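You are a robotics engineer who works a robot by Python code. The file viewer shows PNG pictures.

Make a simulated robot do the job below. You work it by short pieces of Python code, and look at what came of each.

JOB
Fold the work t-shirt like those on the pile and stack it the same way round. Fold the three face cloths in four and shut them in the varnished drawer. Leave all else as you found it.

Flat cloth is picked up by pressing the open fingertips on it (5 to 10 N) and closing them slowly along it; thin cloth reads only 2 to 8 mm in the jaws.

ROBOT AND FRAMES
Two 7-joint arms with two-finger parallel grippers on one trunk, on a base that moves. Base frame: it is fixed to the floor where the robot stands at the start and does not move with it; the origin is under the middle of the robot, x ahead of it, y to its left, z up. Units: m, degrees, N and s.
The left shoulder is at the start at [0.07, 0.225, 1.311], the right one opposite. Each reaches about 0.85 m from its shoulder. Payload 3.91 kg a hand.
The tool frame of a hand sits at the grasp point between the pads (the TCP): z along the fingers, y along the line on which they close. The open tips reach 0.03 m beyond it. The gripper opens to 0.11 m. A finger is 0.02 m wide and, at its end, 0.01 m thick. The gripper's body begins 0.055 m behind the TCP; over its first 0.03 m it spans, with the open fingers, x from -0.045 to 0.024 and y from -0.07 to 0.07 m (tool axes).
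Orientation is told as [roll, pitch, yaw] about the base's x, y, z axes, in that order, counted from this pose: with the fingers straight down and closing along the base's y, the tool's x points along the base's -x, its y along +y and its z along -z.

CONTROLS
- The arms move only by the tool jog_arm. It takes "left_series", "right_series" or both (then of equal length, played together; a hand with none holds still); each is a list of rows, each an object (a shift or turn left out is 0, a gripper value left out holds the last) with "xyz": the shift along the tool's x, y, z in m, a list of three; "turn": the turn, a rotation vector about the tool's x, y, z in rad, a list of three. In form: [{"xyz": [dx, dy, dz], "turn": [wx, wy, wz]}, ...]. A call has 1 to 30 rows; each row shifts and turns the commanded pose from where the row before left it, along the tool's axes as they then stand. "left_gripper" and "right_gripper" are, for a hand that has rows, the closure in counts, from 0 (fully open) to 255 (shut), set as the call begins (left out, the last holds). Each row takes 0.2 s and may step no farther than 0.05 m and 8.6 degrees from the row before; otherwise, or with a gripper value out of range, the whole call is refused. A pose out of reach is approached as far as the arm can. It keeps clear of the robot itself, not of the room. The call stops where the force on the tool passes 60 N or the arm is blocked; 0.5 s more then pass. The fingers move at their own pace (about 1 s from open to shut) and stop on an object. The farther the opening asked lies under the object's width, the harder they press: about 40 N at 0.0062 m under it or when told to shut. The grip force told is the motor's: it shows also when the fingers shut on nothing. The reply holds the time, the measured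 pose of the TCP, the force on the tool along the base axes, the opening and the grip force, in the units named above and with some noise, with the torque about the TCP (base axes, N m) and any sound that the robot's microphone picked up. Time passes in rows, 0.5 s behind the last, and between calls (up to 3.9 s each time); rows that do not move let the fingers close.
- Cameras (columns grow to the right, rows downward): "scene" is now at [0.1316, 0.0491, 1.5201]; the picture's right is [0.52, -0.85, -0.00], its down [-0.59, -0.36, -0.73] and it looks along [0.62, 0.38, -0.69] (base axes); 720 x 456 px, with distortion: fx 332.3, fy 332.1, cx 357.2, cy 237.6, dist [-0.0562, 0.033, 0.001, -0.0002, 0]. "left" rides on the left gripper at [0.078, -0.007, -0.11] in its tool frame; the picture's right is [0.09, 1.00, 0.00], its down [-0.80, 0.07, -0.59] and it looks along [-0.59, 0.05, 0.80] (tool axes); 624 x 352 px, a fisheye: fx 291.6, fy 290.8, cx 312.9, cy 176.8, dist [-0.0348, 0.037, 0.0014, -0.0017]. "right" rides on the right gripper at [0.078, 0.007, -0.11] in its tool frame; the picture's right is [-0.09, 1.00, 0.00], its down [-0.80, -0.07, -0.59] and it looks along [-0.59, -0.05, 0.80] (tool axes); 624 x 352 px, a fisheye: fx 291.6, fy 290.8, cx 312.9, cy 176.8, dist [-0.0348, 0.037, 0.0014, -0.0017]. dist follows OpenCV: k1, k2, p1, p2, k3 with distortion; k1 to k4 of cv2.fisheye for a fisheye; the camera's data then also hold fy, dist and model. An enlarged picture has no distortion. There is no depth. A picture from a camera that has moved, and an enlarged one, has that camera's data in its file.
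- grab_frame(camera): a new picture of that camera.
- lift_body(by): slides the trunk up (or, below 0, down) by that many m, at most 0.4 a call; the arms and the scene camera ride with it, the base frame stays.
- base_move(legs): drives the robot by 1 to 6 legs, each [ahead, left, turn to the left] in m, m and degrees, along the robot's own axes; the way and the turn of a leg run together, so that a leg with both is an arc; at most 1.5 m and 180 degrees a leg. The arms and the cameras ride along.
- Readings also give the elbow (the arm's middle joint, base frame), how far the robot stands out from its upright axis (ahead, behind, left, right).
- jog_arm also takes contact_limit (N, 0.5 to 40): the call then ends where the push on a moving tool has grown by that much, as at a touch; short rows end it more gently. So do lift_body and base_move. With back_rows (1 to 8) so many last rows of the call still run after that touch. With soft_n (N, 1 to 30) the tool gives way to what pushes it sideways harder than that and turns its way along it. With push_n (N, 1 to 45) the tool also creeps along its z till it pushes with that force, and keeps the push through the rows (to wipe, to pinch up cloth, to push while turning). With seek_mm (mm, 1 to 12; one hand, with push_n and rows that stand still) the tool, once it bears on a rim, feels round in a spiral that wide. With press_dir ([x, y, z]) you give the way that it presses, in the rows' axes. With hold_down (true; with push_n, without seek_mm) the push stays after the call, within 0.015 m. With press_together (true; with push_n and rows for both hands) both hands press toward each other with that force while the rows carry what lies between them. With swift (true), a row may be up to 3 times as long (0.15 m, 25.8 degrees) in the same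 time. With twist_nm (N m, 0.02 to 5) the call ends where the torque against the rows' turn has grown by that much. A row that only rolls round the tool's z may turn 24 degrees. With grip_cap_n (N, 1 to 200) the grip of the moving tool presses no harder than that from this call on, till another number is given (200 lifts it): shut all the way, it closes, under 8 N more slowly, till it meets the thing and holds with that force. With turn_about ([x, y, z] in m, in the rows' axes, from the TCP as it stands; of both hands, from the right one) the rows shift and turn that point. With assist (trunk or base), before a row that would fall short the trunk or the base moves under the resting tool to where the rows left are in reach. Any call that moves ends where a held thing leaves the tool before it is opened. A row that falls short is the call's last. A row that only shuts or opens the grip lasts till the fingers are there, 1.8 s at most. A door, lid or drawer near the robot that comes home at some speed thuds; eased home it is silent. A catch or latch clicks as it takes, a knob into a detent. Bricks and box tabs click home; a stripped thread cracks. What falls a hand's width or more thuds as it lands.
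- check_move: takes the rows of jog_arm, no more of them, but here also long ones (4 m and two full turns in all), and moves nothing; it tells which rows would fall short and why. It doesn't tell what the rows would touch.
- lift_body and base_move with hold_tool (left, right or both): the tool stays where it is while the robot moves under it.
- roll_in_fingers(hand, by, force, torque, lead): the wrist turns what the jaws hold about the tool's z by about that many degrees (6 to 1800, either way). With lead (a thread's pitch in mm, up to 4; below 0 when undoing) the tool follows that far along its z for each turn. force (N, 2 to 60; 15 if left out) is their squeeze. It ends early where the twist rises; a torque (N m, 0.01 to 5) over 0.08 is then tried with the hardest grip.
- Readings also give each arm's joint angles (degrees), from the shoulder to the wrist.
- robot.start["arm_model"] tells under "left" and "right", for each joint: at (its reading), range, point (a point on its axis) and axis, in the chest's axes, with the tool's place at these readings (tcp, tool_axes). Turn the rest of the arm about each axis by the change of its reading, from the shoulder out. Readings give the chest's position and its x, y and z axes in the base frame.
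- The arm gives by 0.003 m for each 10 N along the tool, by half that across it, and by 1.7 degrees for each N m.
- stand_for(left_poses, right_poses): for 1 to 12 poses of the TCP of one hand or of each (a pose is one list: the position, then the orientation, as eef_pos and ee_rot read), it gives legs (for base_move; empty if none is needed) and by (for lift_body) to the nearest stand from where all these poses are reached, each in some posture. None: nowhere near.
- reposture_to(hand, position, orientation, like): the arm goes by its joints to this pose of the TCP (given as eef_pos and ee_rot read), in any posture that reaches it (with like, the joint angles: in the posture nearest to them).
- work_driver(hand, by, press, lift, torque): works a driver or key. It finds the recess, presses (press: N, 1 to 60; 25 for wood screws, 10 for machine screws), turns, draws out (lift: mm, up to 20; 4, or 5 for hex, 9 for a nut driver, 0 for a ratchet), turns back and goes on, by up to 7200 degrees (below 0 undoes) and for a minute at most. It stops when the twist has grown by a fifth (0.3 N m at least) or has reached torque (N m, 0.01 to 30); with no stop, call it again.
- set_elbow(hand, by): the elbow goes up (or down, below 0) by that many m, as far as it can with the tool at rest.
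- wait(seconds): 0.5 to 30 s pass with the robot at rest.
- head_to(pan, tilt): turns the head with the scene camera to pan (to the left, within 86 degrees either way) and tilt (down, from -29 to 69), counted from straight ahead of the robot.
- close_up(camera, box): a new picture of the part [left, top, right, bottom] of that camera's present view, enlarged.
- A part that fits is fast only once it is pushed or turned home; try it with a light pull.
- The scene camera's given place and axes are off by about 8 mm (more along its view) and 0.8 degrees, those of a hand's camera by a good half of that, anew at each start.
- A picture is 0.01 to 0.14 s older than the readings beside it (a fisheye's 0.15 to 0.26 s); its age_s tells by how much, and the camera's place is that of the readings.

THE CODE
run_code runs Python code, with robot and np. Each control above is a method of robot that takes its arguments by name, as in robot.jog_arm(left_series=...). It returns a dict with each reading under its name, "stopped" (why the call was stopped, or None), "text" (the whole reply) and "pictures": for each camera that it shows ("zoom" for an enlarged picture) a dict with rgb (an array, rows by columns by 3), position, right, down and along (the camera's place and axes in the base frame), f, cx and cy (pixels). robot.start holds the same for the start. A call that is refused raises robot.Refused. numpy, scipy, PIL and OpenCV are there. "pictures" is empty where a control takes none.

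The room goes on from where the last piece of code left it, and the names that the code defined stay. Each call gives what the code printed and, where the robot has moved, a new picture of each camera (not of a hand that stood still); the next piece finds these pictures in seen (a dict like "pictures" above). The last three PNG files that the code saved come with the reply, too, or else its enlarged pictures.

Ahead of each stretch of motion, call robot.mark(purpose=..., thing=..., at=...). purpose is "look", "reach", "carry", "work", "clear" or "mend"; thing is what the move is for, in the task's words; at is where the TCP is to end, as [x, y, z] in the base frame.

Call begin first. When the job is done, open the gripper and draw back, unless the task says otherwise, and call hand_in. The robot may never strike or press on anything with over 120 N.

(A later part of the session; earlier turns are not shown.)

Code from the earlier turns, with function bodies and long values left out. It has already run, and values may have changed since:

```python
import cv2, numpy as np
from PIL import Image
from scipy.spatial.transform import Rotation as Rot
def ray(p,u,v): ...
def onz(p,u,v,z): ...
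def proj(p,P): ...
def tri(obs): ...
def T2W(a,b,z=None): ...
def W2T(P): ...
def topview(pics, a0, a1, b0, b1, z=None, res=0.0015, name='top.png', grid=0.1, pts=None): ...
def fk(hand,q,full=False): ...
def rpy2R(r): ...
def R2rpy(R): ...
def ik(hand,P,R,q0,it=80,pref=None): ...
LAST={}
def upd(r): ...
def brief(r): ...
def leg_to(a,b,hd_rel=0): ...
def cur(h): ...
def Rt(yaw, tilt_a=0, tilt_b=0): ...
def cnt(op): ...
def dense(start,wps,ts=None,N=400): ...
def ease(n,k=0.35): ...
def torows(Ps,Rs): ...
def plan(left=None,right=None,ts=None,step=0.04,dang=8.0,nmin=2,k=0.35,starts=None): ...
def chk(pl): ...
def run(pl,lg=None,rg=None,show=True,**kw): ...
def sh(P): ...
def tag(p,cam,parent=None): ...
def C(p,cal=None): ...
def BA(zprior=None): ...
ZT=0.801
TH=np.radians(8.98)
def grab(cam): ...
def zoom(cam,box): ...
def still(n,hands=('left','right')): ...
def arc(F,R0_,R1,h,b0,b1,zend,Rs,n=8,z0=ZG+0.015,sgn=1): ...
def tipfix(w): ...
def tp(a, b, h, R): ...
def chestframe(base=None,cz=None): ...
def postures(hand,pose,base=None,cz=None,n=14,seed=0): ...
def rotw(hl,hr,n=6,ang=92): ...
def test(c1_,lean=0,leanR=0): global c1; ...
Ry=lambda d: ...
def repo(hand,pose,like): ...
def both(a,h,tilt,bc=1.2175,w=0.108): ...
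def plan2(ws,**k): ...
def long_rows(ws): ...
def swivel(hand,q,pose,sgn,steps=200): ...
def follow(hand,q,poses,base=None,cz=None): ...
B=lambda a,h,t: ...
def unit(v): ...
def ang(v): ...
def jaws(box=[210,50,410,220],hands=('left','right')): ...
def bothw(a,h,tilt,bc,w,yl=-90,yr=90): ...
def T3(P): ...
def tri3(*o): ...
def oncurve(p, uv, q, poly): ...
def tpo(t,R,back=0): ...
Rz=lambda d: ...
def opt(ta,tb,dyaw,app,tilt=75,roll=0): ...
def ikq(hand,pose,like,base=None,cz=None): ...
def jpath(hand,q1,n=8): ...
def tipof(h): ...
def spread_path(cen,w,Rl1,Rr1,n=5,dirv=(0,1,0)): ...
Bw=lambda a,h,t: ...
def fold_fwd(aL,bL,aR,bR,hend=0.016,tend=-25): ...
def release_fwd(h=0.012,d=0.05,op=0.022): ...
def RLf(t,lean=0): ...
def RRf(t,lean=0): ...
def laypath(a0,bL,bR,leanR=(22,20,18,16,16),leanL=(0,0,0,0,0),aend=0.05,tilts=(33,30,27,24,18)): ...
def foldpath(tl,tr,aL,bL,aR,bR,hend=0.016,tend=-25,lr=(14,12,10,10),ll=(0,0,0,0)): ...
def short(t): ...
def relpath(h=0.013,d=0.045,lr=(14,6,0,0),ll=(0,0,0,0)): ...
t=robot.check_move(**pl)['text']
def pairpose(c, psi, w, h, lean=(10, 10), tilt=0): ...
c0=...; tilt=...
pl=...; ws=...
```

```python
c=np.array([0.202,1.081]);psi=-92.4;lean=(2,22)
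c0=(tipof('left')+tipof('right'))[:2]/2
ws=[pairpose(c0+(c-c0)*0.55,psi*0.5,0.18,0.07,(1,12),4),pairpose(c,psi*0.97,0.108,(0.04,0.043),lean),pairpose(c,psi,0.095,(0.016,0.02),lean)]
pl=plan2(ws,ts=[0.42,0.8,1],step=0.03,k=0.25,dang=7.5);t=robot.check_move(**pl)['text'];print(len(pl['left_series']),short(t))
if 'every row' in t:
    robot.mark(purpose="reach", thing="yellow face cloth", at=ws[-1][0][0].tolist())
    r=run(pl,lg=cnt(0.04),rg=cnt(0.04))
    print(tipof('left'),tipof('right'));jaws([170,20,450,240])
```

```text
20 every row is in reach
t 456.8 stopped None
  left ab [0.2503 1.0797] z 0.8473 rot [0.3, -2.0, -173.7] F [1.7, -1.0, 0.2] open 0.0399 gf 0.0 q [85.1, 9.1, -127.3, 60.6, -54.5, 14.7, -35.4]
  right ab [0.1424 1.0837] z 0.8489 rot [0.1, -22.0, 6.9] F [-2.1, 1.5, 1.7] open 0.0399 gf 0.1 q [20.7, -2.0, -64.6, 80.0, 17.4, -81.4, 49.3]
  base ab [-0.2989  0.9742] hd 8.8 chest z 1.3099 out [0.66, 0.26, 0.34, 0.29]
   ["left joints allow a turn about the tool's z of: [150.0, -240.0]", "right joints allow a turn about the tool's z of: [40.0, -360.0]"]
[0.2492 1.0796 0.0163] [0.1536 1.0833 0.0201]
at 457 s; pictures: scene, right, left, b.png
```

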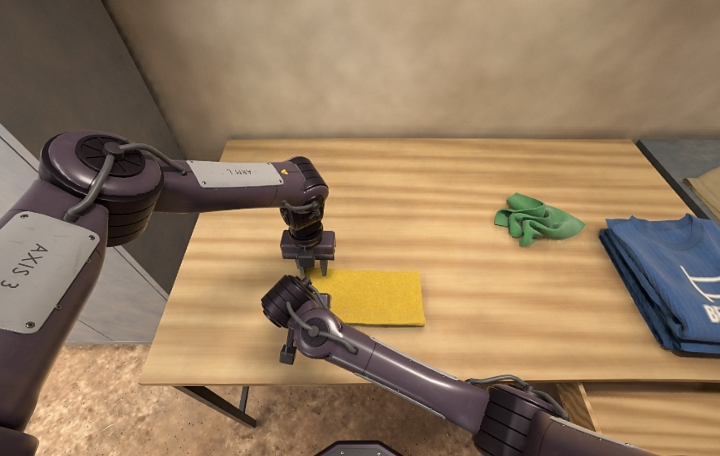

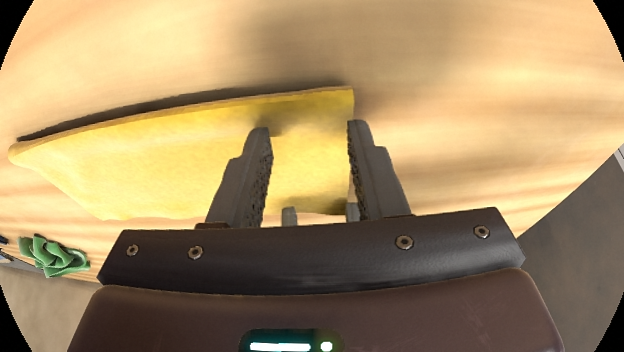

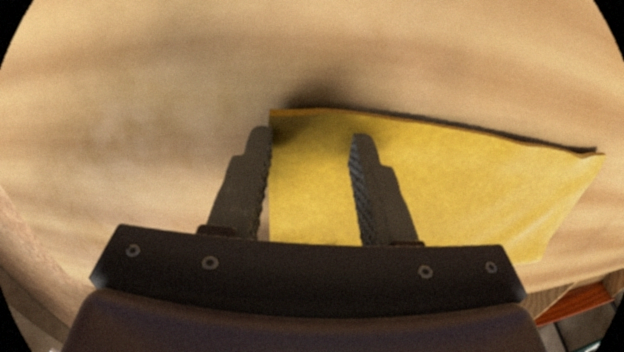

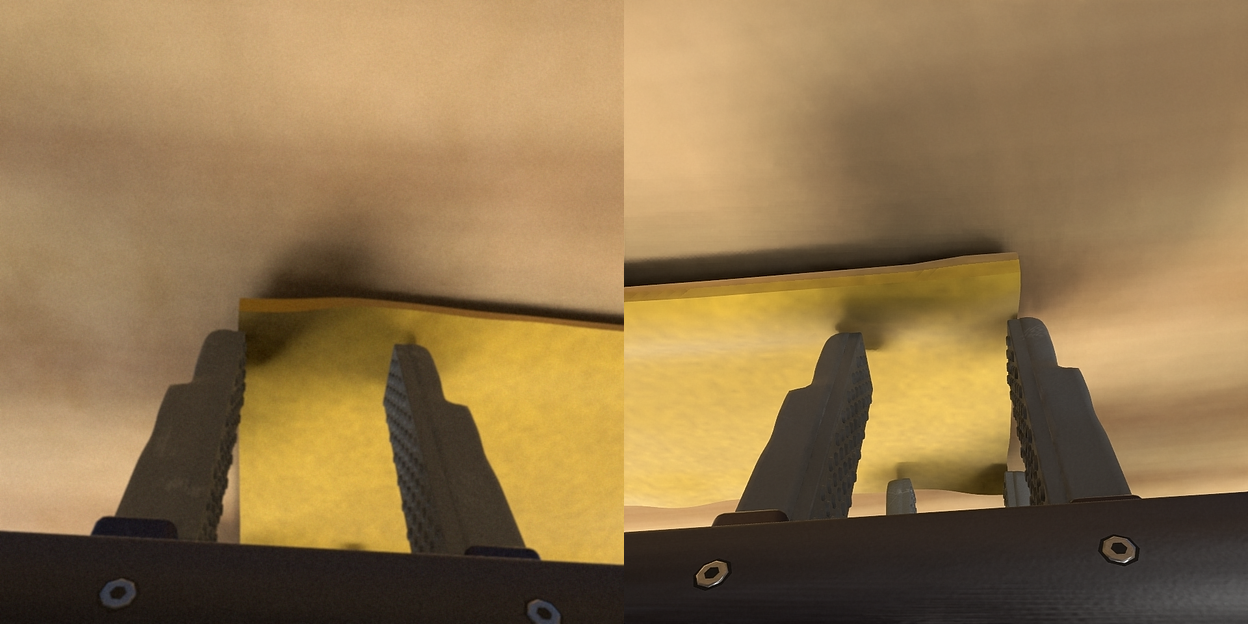

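```python
c=np.array([0.202,1.079])
w=pairpose(c,psi,0.095,(0.008,0.011),lean)
robot.mark(purpose="reach", thing="yellow face cloth", at=w[0][0].tolist())
r=run(plan2([w],nmin=2,k=0.01),show=False)
r=run(still(4),push_n=8)
print(tipof('left'),tipof('right'))
r=run(still(10),lg=255,rg=255,push_n=8,grip_cap_n=7)
print(tipof('left'),tipof('right'));jaws([170,20,450,240])
```

```text
t 459.3 stopped None
  left ab [0.2507 1.0768] z 0.8363 rot [-0.1, -2.0, -173.1] F [0.5, -3.1, 5.9] open 0.0399 gf 0.1 q [82.1, 8.1, -124.6, 56.6, -56.4, 13.2, -37.8]
  right ab [0.1442 1.0806] z 0.8377 rot [0.1, -22.0, 6.4] F [-2.9, 2.1, 5.8] open 0.0399 gf 0.1 q [20.2, -2.2, -63.9, 78.2, 17.3, -79.6, 49.4]
  base ab [-0.2989  0.9742] hd 8.8 chest z 1.3089 out [0.66, 0.26, 0.33, 0.29]
   ["left joints allow a turn about the tool's z of: [150.0, -240.0]", "right joints allow a turn about the tool's z of: [40.0, -360.0]"]
[0.2497 1.0769 0.0053] [0.1555 1.0802 0.0089]
t 464.6 stopped None
  left ab [0.2505 1.076 ] z 0.836 rot [0.1, -1.7, -173.4] F [2.1, -2.8, 7.5] open 0.0168 gf 4.3 q [82.0, 8.4, -124.5, 57.0, -56.1, 12.8, -37.9]
  right ab [0.1451 1.0805] z 0.8375 rot [-0.2, -22.2, 6.4] F [0.0, 1.2, 8.8] open 0.0129 gf 6.7 q [20.6, -2.3, -64.4, 77.8, 17.6, -79.8, 49.5]
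  base ab [-0.2989  0.9742] hd 8.8 chest z 1.3089 out [0.66, 0.26, 0.33, 0.29]
   ["left joints allow a turn about the tool's z of: [150.0, -290.0]", "right joints allow a turn about the tool's z of: [30.0, -360.0]"]
[0.2496 1.076  0.005 ] [0.1564 1.0799 0.0087]
at 465 s; pictures: scene, right, left, b.png
```

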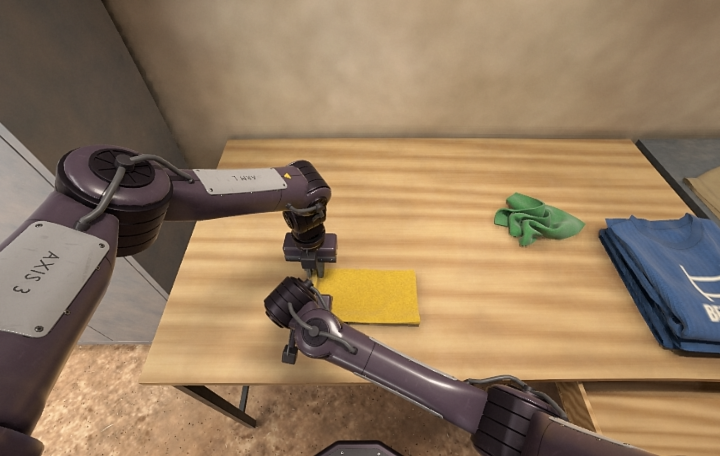

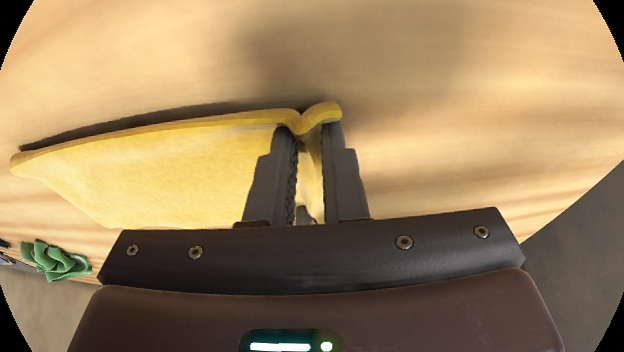

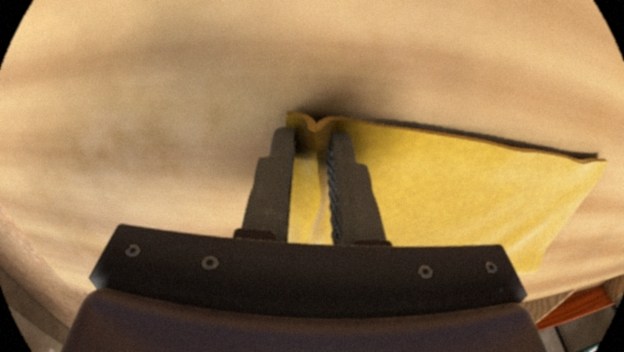

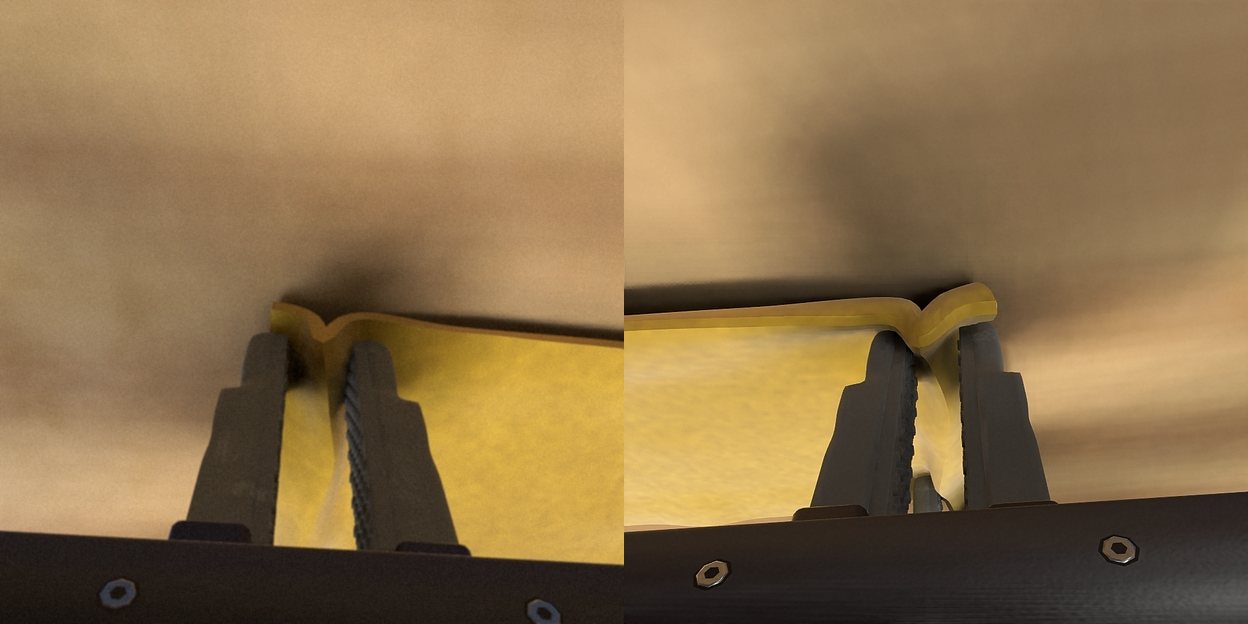

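```python
r=run(still(5),lg=255,rg=255,push_n=7,grip_cap_n=25)
print(tipof('left'),tipof('right'));jaws([230,50,400,190])
```

```text
t 465.8 stopped None
  left ab [0.2505 1.0755] z 0.8363 rot [0.0, -1.7, -173.2] F [-0.3, -3.2, 7.7] open 0.0092 gf 23.0 q [82.0, 8.3, -124.4, 57.0, -56.3, 12.7, -37.7]
  right ab [0.1455 1.0808] z 0.838 rot [-0.2, -22.0, 6.2] F [-0.4, -0.1, 7.2] open 0.0096 gf 22.5 q [20.6, -2.6, -64.1, 77.7, 17.6, -79.9, 49.4]
  base ab [-0.2989  0.9742] hd 8.8 chest z 1.3088 out [0.66, 0.26, 0.33, 0.29]
   ["left joints allow a turn about the tool's z of: [150.0, -290.0]", "right joints allow a turn about the tool's z of: [30.0, -360.0]"]
[0.2496 1.0755 0.0053] [0.1567 1.0802 0.0092]
at 466 s; pictures: scene, right, left, b.png
```

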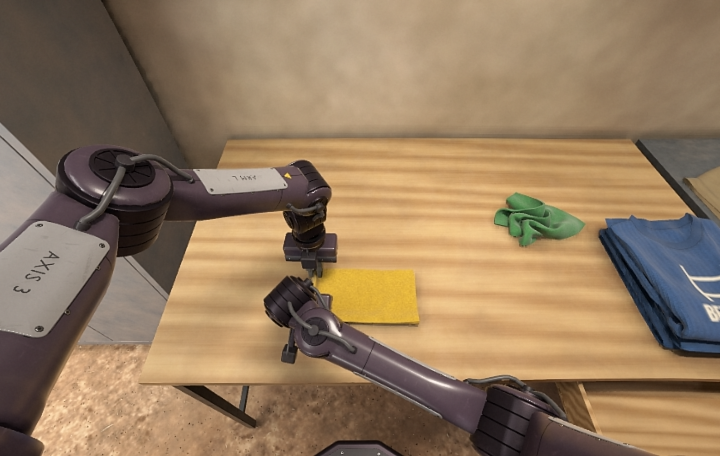

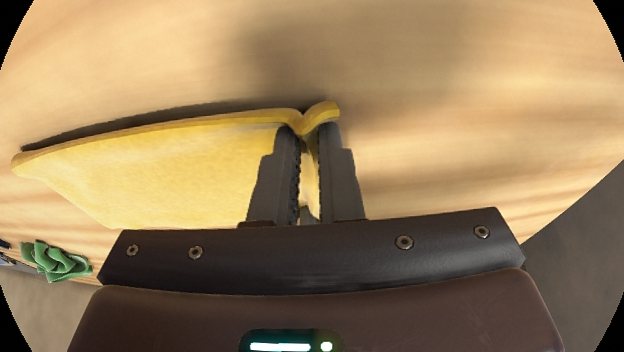

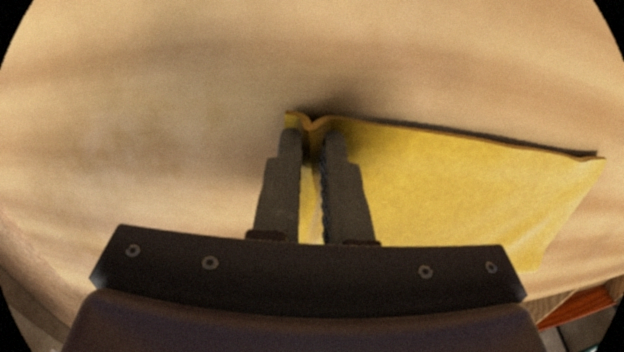

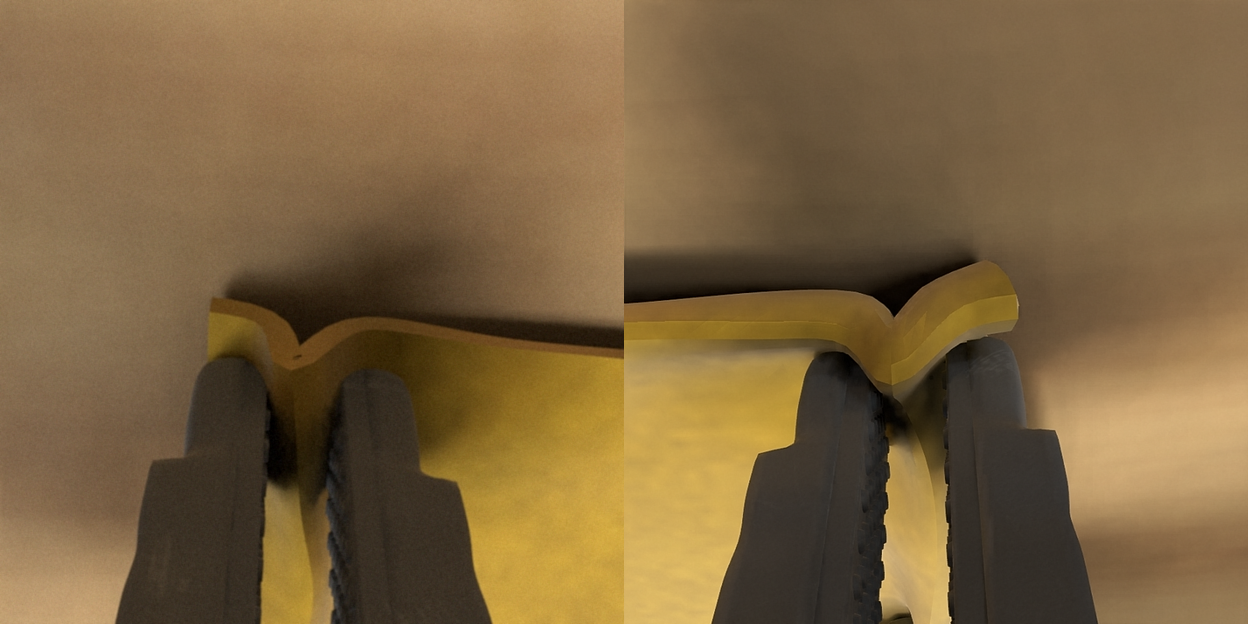

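```python
def pairmove(d,dpsi=0,tilt=0,ref=None):
    # rigid move of both hands: shift d (a,b,h) of the tips' middle, yaw dpsi, tilt about the line between the tips
    (Pl,Rl),(Pr,Rr)=ref or (cur('left'),cur('right'))
    tl,tr=Pl+Rl[:,2]*0.03,Pr+Rr[:,2]*0.03;m=(tl+tr)/2;lv=tl-tr;lv[2]=0;lv/=np.linalg.norm(lv)
    Q=Rot.from_euler('z',dpsi,degrees=True).as_matrix()@Rot.from_rotvec(-lv*np.radians(tilt)).as_matrix()
    D=Rot.from_euler('z',TH).apply(d)
    return (m+D+Q@(Pl-m),Q@Rl),(m+D+Q@(Pr-m),Q@Rr)
for dpsi,tl_ in[(82,15),(82,0),(70,15)]:
    ws=[pairmove((0,-0.006,0.04)),pairmove((-0.003,-0.04,0.14),5),pairmove((-0.02,-0.09,0.24),25,tl_*0.4),pairmove((-0.05,-0.11,0.285),dpsi,tl_)]
    pl=plan2(ws,ts=[0.16,0.36,0.6,1],step=0.035,k=0.2,dang=7.5);t=robot.check_move(**pl)['text'];print(dpsi,tl_,len(pl['left_series']),short(t))
print(robot.check_move(**plan2(ws[:3],step=0.035))['text'])
```

```text
82 15 23 right hand would fall short: row 13, 14, 15, 16, 17, 18, 19, 20, 21, 22 (row 13: the arm would 
82 0 22 right hand would fall short: row 12, 13, 14, 15, 16, 17, 18, 19, 20, 21, 22 (row 12: the arm wo
70 15 20 right hand would fall short: row 11, 12, 13, 14, 15, 16, 17, 18, 19, 20 (row 11: the arm would 
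right hand would fall short: row 10, 11 (row 10: the arm would meet the robot's body; short by 0.008 m and 1.0 degrees; another posture of the arm reaches the last pose; with assist the robot looks for a place from which the rows are in reach)
at 466 s; pictures: scene
```

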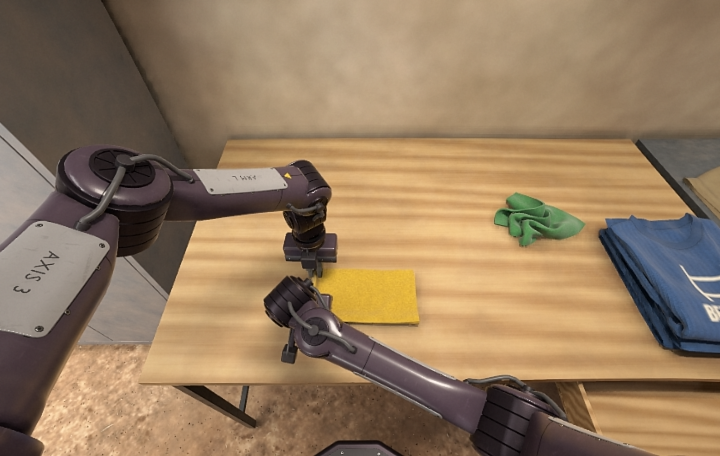

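```python
import itertools
good=[]
for dpsi,tl_,t2,da in itertools.product((82,60),(30,40),(12,25),(-0.03,0.04)):
    ws=[pairmove((0,-0.006,0.04)),pairmove((0.0,-0.04,0.14),5,t2*0.4),pairmove((da*0.5,-0.09,0.235),25,t2),pairmove((da,-0.11,0.28),dpsi,tl_)]
    pl=plan2(ws,ts=[0.16,0.36,0.6,1],step=0.035,k=0.2,dang=7.5);t=robot.check_move(**pl)['text'];print(dpsi,tl_,t2,da,len(pl['left_series']),short(t))
print([ (k,v) for k,v in LAST.items() if 'trunk' in k])
```

```text
82 30 12 -0.03 23 left hand would fall short: row 23 (row 23: the arm would meet the other arm; short by 0.004 m  | right hand would fall short: row 13, 14, 15, 16, 17, 18, 19, 20, 21, 22 (row 13: the arm would 
82 30 12 0.04 23 right hand would fall short: row 13, 14, 15, 16, 17, 18, 19, 20, 21, 22, 23 (row 13: the arm wo
82 30 25 -0.03 22 right hand would fall short: row 12, 13, 14, 16, 17, 18, 19, 20, 21 (row 12: joint 6 at its end
82 30 25 0.04 22 right hand would fall short: row 12, 14, 15, 16, 17, 18, 19, 20, 21, 22 (row 12: the arm would 
82 40 12 -0.03 25 left hand would fall short: row 23 (row 23: the arm would meet the other arm; short by 0.004 m  | right hand would fall short: row 14, 15, 16, 17, 18, 19, 20, 21, 22 (row 14: the arm would meet
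82 40 12 0.04 25 left hand would fall short: row 25 (row 25: the arm would meet the other arm; short by 0.003 m  | right hand would fall short: row 14, 15, 16, 17, 18, 19, 20, 21, 22, 23, 24 (row 14: the arm wo
82 40 25 -0.03 23 left hand would fall short: row 22 (row 22: the arm would meet the other arm; short by 0.004 m  | right hand would fall short: row 12, 13, 15, 17, 18, 19, 20, 21, 22 (row 12: joint 6 at its end
82 40 25 0.04 23 right hand would fall short: row 13, 15, 16, 17, 18, 19, 20, 21, 22, 23 (row 13: the arm would 
60 30 12 -0.03 20 right hand would fall short: row 12, 13, 14, 15, 16, 17, 18, 19, 20 (row 12: the arm would meet
60 30 12 0.04 20 right hand would fall short: row 12, 13, 14, 15, 16, 17, 18, 19, 20 (row 12: the arm would meet
60 30 25 -0.03 19 right hand would fall short: row 10, 11, 13, 15, 16, 17, 18, 19 (row 10: joint 6 at its end (1 
60 30 25 0.04 19 right hand would fall short: row 10, 11, 13, 14, 15, 16, 17, 18, 19 (row 10: the arm would meet
60 40 12 -0.03 20 right hand would fall short: row 12, 13, 14, 15, 16, 17, 18, 19, 20 (row 12: the arm would meet
60 40 12 0.04 20 right hand would fall short: row 12, 13, 14, 15, 16, 17, 18, 19, 20 (row 12: the arm would meet
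60 40 25 -0.03 19 right hand would fall short: row 10, 11, 13, 15, 16, 17, 18, 19 (row 10: joint 6 at its end (1 
60 40 25 0.04 19 right hand would fall short: row 10, 11, 12, 13, 14, 15, 16, 17, 18, 19 (row 10: the arm would 
[('trunk travel left (down, up)', [-0.804, 0.136])]
at 466 s; pictures: scene
```

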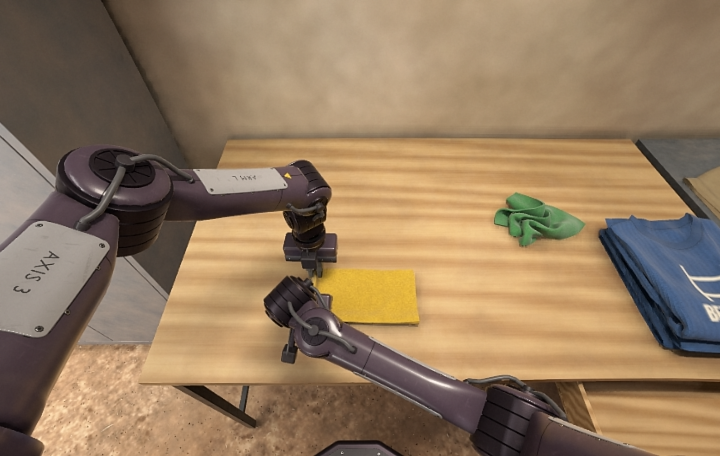

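```python
for s in (1,-1):
    tr=swivel('right',LAST['right_joint angles'],cur('right'),s)
    print(s,len(tr))
    for q,el in tr[::6]+tr[-1:]: print('  ',q.round(0),el.round(3))
print('after 0.06 lift and turn 40')
w=pairmove((-0.02,-0.06,0.06),40)
q,e,er=follow('right',LAST['right_joint angles'],[pairmove(np.array((-0.02,-0.06,0.06))*f,40*f)[1] for f in np.linspace(0,1,6)]);print(q.round(0),e)
for s in (1,-1):
    tr=swivel('right',q,w[1],s)
    print(s,len(tr))
    for qq,el in tr[::6]+tr[-1:]: print('  ',qq.round(0),el.round(3))
```

```text
1 64
   [ 21.  -3. -64.  77.  15. -80.  51.] [ 0.18  -0.195 -0.276]
   [ 23.  -1. -63.  77.   2. -80.  64.] [ 0.19  -0.2   -0.273]
   [ 25.  -1. -63.  77. -11. -80.  76.] [ 0.2   -0.205 -0.268]
   [ 28.  -0. -63.  76. -23. -79.  89.] [ 0.211 -0.207 -0.263]
   [ 31.  -1. -64.  74. -35. -78. 101.] [ 0.225 -0.206 -0.254]
   [ 35.  -1. -67.  72. -46. -75. 114.] [ 0.241 -0.203 -0.243]
   [ 40.  -2. -71.  70. -56. -70. 127.] [ 0.261 -0.199 -0.227]
   [ 46.  -3. -78.  68. -62. -64. 139.] [ 0.282 -0.194 -0.207]
   [ 53.  -4. -87.  67. -65. -55. 149.] [ 0.303 -0.187 -0.181]
   [ 60.  -6. -97.  66. -66. -46. 159.] [ 0.32  -0.177 -0.153]
   [  67.   -9. -107.   67.  -64.  -37.  167.] [ 0.333 -0.164 -0.122]
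   [  71.  -11. -112.   67.  -63.  -32.  171.] [ 0.338 -0.156 -0.107]
-1 29
   [ 20.  -3. -64.  76.  19. -80.  47.] [ 0.18  -0.195 -0.276]
   [ 19.  -6. -63.  75.  32. -78.  35.] [ 0.172 -0.18  -0.277]
   [ 17.  -9. -61.  73.  43. -76.  22.] [ 0.162 -0.164 -0.278]
   [ 14. -14. -58.  70.  53. -72.   9.] [ 0.15  -0.144 -0.276]
   [ 11. -19. -52.  68.  61. -66.  -4.] [ 0.135 -0.119 -0.272]
   [  9. -23. -47.  67.  64. -61. -11.] [ 0.124 -0.101 -0.267]
after 0.06 lift and turn 40
[ -1.  -0. -27. 105. -20. -82.  10.] 3.4138811494437047e-16
1 94
   [ -1.   0. -27. 105. -22. -82.  12.] [ 0.078 -0.217 -0.3  ]
   [  1.   1. -26. 104. -35. -81.  24.] [ 0.088 -0.221 -0.3  ]
   [  4.   2. -25. 102. -47. -80.  37.] [ 0.101 -0.227 -0.298]
   [  7.   4. -26. 101. -59. -78.  50.] [ 0.119 -0.235 -0.296]
   [ 12.   7. -30.  99. -68. -75.  63.] [ 0.143 -0.249 -0.29 ]
   [ 19.  12. -37.  98. -72. -69.  76.] [ 0.172 -0.272 -0.278]
   [ 26.  17. -46.  98. -73. -62.  86.] [ 0.203 -0.297 -0.258]
   [ 35.  22. -57.  98. -71. -55.  94.] [ 0.234 -0.318 -0.232]
   [ 44.  25. -68.  99. -68. -49. 101.] [ 0.262 -0.333 -0.201]
   [ 54.  26. -80. 100. -64. -43. 108.] [ 0.289 -0.34  -0.167]
   [ 63.  26. -91. 101. -59. -37. 114.] [ 0.312 -0.341 -0.131]
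   [  73.   24. -103.  101.  -54.  -32.  120.] [ 0.331 -0.334 -0.092]
   [  82.   21. -114.  102.  -48.  -27.  127.] [ 0.347 -0.32  -0.052]
   [  91.   16. -124.  103.  -41.  -22.  134.] [ 0.358 -0.298 -0.012]
   [  99.    9. -134.  104.  -34.  -18.  141.] [ 0.363 -0.267  0.027]
   [ 106.    2. -142.  105.  -26.  -15.  149.] [ 0.36  -0.229  0.062]
   [ 109.   -3. -146.  105.  -21.  -14.  153.] [ 0.356 -0.208  0.076]
-1 46
   [ -2.  -0. -28. 105. -18. -82.   8.] [ 0.078 -0.217 -0.3  ]
   [ -3.  -1. -29. 105.  -4. -82.  -4.] [ 0.071 -0.212 -0.3  ]
   [ -3.  -2. -31. 105.   9. -82. -16.] [ 0.067 -0.206 -0.3  ]
   [ -3.  -4. -33. 105.  22. -82. -28.] [ 0.067 -0.198 -0.299]
   [ -3.  -6. -34. 104.  35. -81. -40.] [ 0.068 -0.187 -0.298]
   [ -3.  -9. -35. 102.  48. -80. -52.] [ 0.07  -0.172 -0.296]
   [ -2. -13. -34. 101.  59. -78. -66.] [ 0.072 -0.152 -0.291]
   [ -3. -19. -31.  99.  68. -74. -79.] [ 0.071 -0.125 -0.283]
   [ -3. -23. -28.  98.  71. -72. -86.] [ 0.07  -0.108 -0.276]
at 466 s; pictures: none, as the robot has not moved
```

```python
ws=[pairmove((0,-0.004,0.03)),pairmove((-0.02,-0.025,0.055),18),pairmove((-0.045,-0.06,0.07),42)]
pl=plan2(ws,step=0.025,k=0.3,dang=6.5);t=robot.check_move(**pl)['text'];print(len(pl['left_series']),short(t))
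if 'every row' in t:
    robot.mark(purpose="carry", thing="yellow face cloth", at=ws[-1][0][0].tolist())
    r=run(pl,grip_cap_n=30)
    jaws([130,0,490,260])
    tr=swivel('right',LAST['right_joint angles'],cur('right'),1)
    for qq,el in tr[::6]+tr[-1:]: print('  ',qq.round(0),el.round(3))
```

```text
10 every row is in reach
t 468.9 stopped None
  left ab [0.1948 1.0489] z 0.903 rot [-0.2, -1.8, -131.4] F [1.5, -3.1, -1.2] open 0.0079 gf 29.4 q [84.2, 18.9, -108.6, 80.0, -68.7, -0.4, 11.3]
  right ab [0.1134 0.9816] z 0.9058 rot [-0.2, -22.1, 48.4] F [-1.4, 1.0, 0.2] open 0.0069 gf 40.4 q [-6.2, 1.1, -28.6, 111.1, -15.5, -83.0, 4.5]
  base ab [-0.2989  0.9742] hd 8.8 chest z 1.3088 out [0.58, 0.26, 0.38, 0.29]
   ["left joints allow a turn about the tool's z of: [200.0, -170.0]", "right joints allow a turn about the tool's z of: [160.0, -320.0]"]
   [ -6.   1. -28. 110. -18. -83.   6.] [ 0.052 -0.223 -0.3  ]
   [ -4.   1. -26. 109. -31. -83.  18.] [ 0.062 -0.222 -0.301]
   [ -2.   1. -24. 108. -44. -82.  30.] [ 0.072 -0.223 -0.3  ]
   [  1.   2. -24. 107. -57. -81.  43.] [ 0.087 -0.225 -0.3  ]
   [  5.   3. -25. 105. -68. -80.  56.] [ 0.106 -0.232 -0.298]
   [ 10.   6. -29. 103. -76. -76.  69.] [ 0.13  -0.247 -0.293]
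   [ 17.  12. -36. 103. -79. -70.  81.] [ 0.161 -0.273 -0.281]
   [ 25.  18. -46. 103. -78. -63.  90.] [ 0.194 -0.301 -0.261]
   [ 33.  23. -57. 104. -75. -56.  97.] [ 0.226 -0.324 -0.235]
   [ 43.  26. -68. 104. -71. -50. 103.] [ 0.256 -0.34  -0.203]
   [ 53.  28. -79. 105. -66. -44. 109.] [ 0.283 -0.348 -0.169]
   [ 63.  28. -91. 106. -61. -39. 115.] [ 0.307 -0.349 -0.131]
   [  73.   26. -102.  107.  -55.  -34.  121.] [ 0.328 -0.342 -0.092]
   [  83.   23. -113.  108.  -49.  -29.  128.] [ 0.344 -0.328 -0.051]
   [  92.   17. -123.  108.  -42.  -25.  134.] [ 0.356 -0.306 -0.009]
   [ 100.   11. -133.  109.  -35.  -21.  141.] [ 0.361 -0.274  0.031]
   [ 107.    3. -141.  110.  -26.  -18.  149.] [ 0.359 -0.236  0.068]
   [ 111.   -3. -147.  110.  -20.  -16.  154.] [ 0.353 -0.206  0.089]
at 469 s; pictures: scene, right, left, b.png
```

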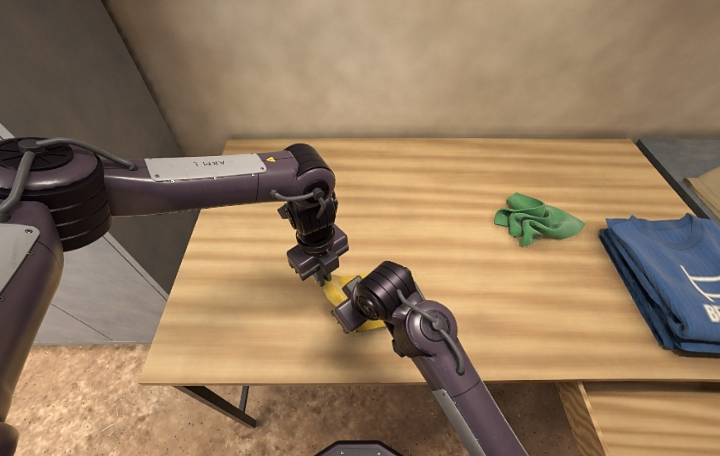

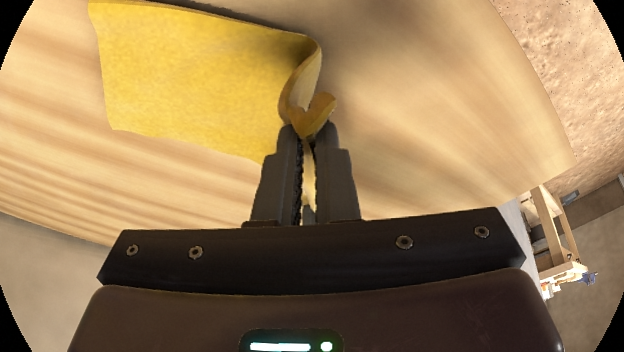

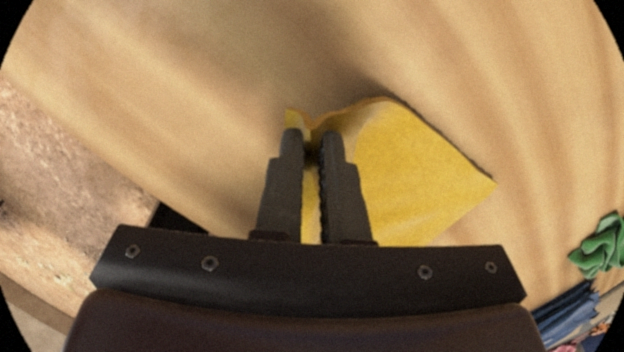

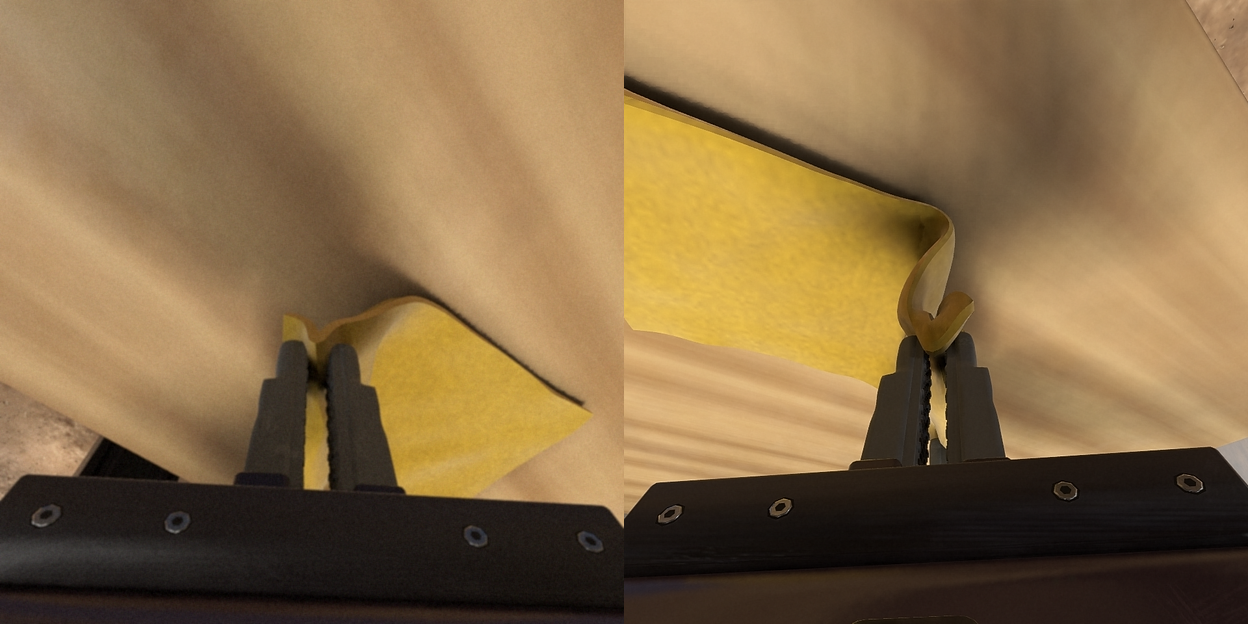

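```python
robot.mark(purpose="carry", thing="yellow face cloth", at=LAST['right_eef_pos'])
r=robot.set_elbow(hand='right',by=0.2);brief(r)
for dpsi,tl_ in[(40,0),(40,12),(30,0)]:
    ws=[pairmove((0.0,-0.03,0.10),5,tl_*0.4),pairmove((0.01,-0.05,0.18),dpsi*0.5,tl_),pairmove((0.0,-0.05,0.215),dpsi,tl_)]
    pl=plan2(ws,step=0.035,k=0.25,dang=7.5);t=robot.check_move(**pl)['text'];print(dpsi,tl_,len(pl['left_series']),short(t))
```

```text
t 471.6 stopped None
  left ab [0.1949 1.0484] z 0.9031 rot [-0.2, -1.7, -131.4] F [1.3, -3.2, -1.2] open 0.0079 gf 29.8 q [84.2, 19.0, -108.6, 80.3, -68.7, -0.5, 11.4]
  right ab [0.1129 0.9811] z 0.9061 rot [-0.2, -22.1, 48.4] F [-0.4, 2.9, 1.1] open 0.0069 gf 40.0 q [47.8, 27.6, -73.9, 105.9, -68.5, -47.1, 107.2]
  base ab [-0.2989  0.9742] hd 8.8 chest z 1.309 out [0.58, 0.26, 0.38, 0.42]
   ['right hand out of reach, approached as far as the arm can: row 1']
40 0 13 every row is in reach
40 12 12 every row is in reach
30 0 11 every row is in reach
at 472 s; pictures: scene
```

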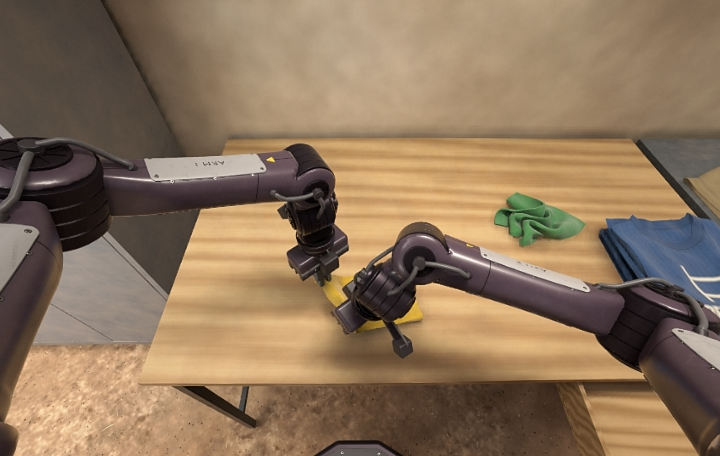

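```python
ws=[pairmove((0.0,-0.03,0.10),5,0),pairmove((0.005,-0.048,0.18),20,3),pairmove((0.0,-0.05,0.22),40,5)]
pl=plan2(ws,step=0.03,k=0.3,dang=6);t=robot.check_move(**pl)['text'];print(len(pl['left_series']),short(t))
if 'every row' in t:
    robot.mark(purpose="carry", thing="yellow face cloth", at=ws[-1][0][0].tolist())
    r=run(pl)
    print(tipof('left'),tipof('right'));jaws([130,0,490,260])
```

```text
15 every row is in reach
t 475.8 stopped None
  left ab [0.1657 1.0147] z 1.1233 rot [4.5, -1.6, -91.5] F [0.8, -1.3, -0.6] open 0.0076 gf 28.2 q [120.1, 20.1, -111.3, 103.3, -70.3, 21.0, 72.3]
  right ab [0.1453 0.9123] z 1.1254 rot [-5.3, -22.0, 90.3] F [-2.3, 1.7, -1.7] open 0.0066 gf 39.9 q [99.4, 44.5, -88.3, 118.0, -71.5, 6.6, 86.1]
  base ab [-0.2989  0.9742] hd 8.8 chest z 1.309 out [0.52, 0.26, 0.38, 0.49]
   ["left joints allow a turn about the tool's z of: [260.0, -100.0]", "right joints allow a turn about the tool's z of: [90.0, -270.0]"]
[0.1679 1.0134 0.2924] [0.1497 0.923  0.2967]
at 477 s; pictures: scene, right, left, b.png
```

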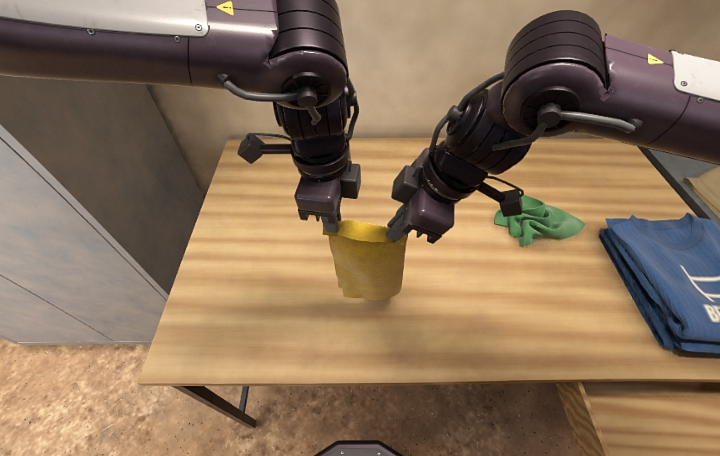

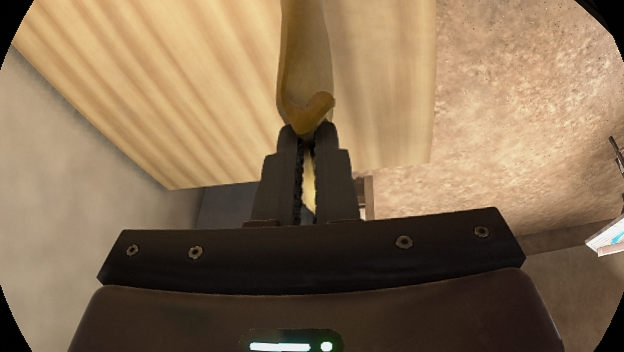

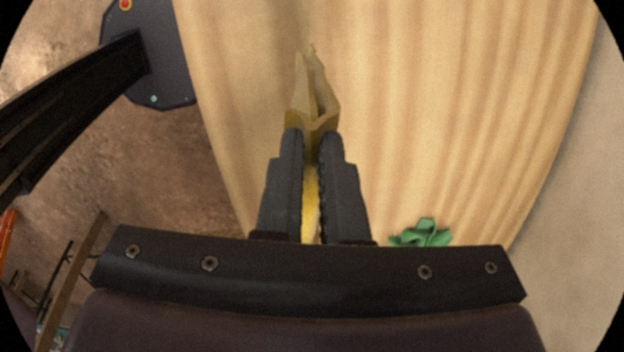

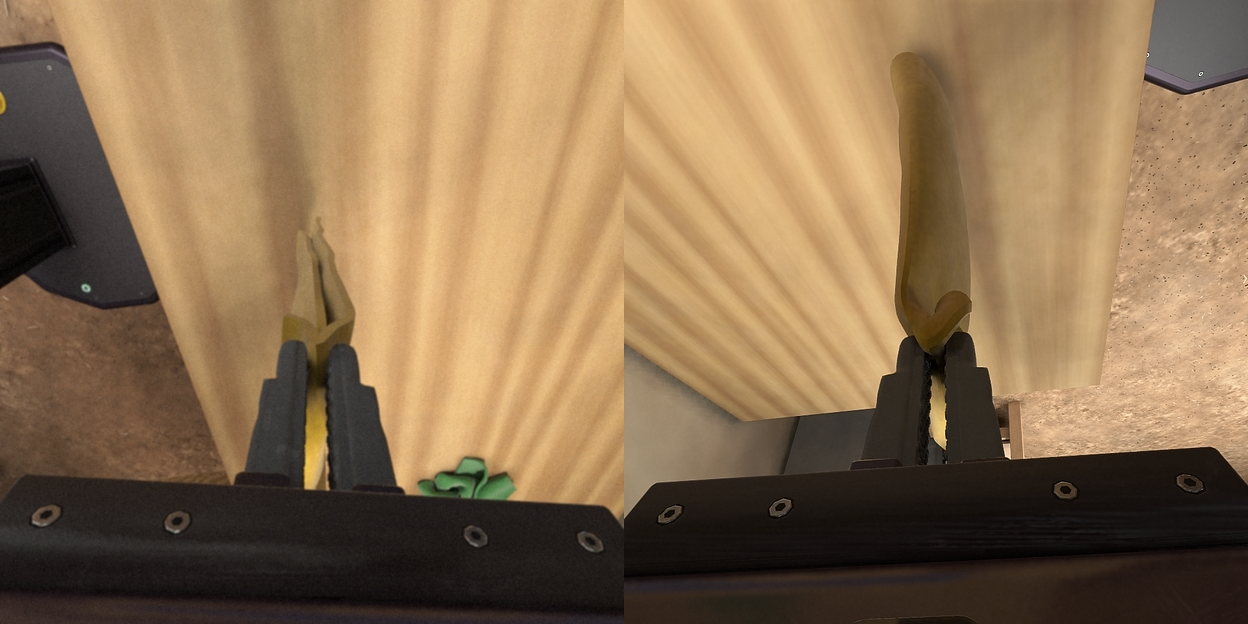

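```python
Z=zoom('scene',[290,190,450,315]);Image.fromarray(Z['rgb']).save('a.png')
Image.fromarray(np.hstack([zoom('left',[250,20,380,160])['rgb'],zoom('right',[220,0,400,160])['rgb']])).save('b.png')
print(leg_to(-0.2,0.74,-80))
```

```text
[0.24590062094283152, -0.12537651982625736, -79.82]
at 477 s; pictures: a.png, b.png
```

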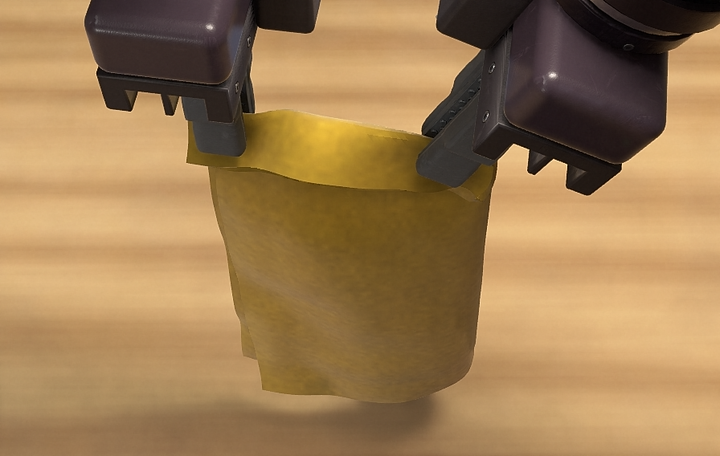

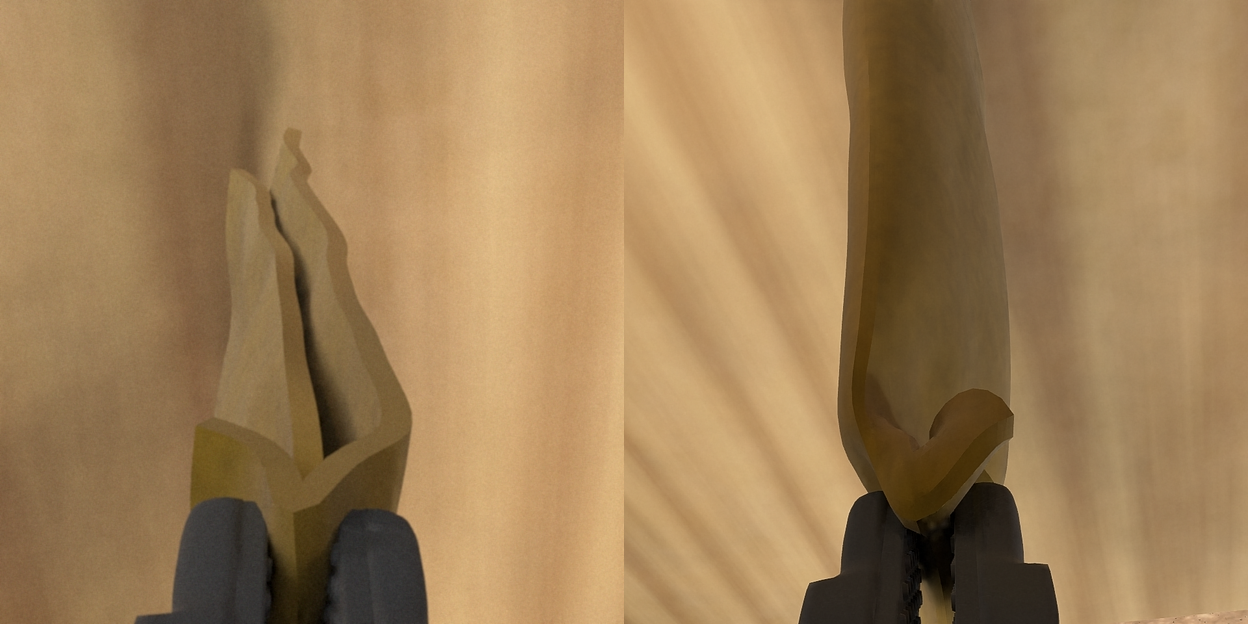

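```python
robot.mark(purpose="carry", thing="yellow face cloth", at=T2W(-0.075,0.30,1.123).tolist())
r=robot.base_move(legs=[leg_to(-0.2,0.74,-80)]);brief(r)
print(tipof('left'),tipof('right'))
S=grab('scene');Image.fromarray(S['rgb']).resize((1440,912),Image.LANCZOS).save('a.png')
topview([S],-0.38,0.12,0.0,0.6,res=0.0007,z=ZT-0.103,grid=0.05);
```

```text
t 481.5 stopped None
  left ab [-0.0761  0.2943] z 1.1229 rot [4.9, -1.5, -170.7] F [-0.8, -1.5, -0.3] open 0.0069 gf 33.5 q [120.1, 20.2, -111.2, 103.8, -70.2, 20.5, 72.9]
  right ab [-0.1798  0.2947] z 1.1256 rot [-5.3, -22.0, 11.2] F [1.7, 0.9, -0.2] open 0.0063 gf 40.1 q [99.5, 44.4, -88.3, 117.9, -71.5, 6.7, 86.0]
  base ab [-0.1995  0.7442] hd -70.2 chest z 1.309 out [0.52, 0.26, 0.38, 0.49]
   ['cut short: leg 1']
[-0.0769  0.2917  0.292 ] [-0.1685  0.2924  0.2969]
at 482 s; pictures: scene, right, left, a.png, top.png
```

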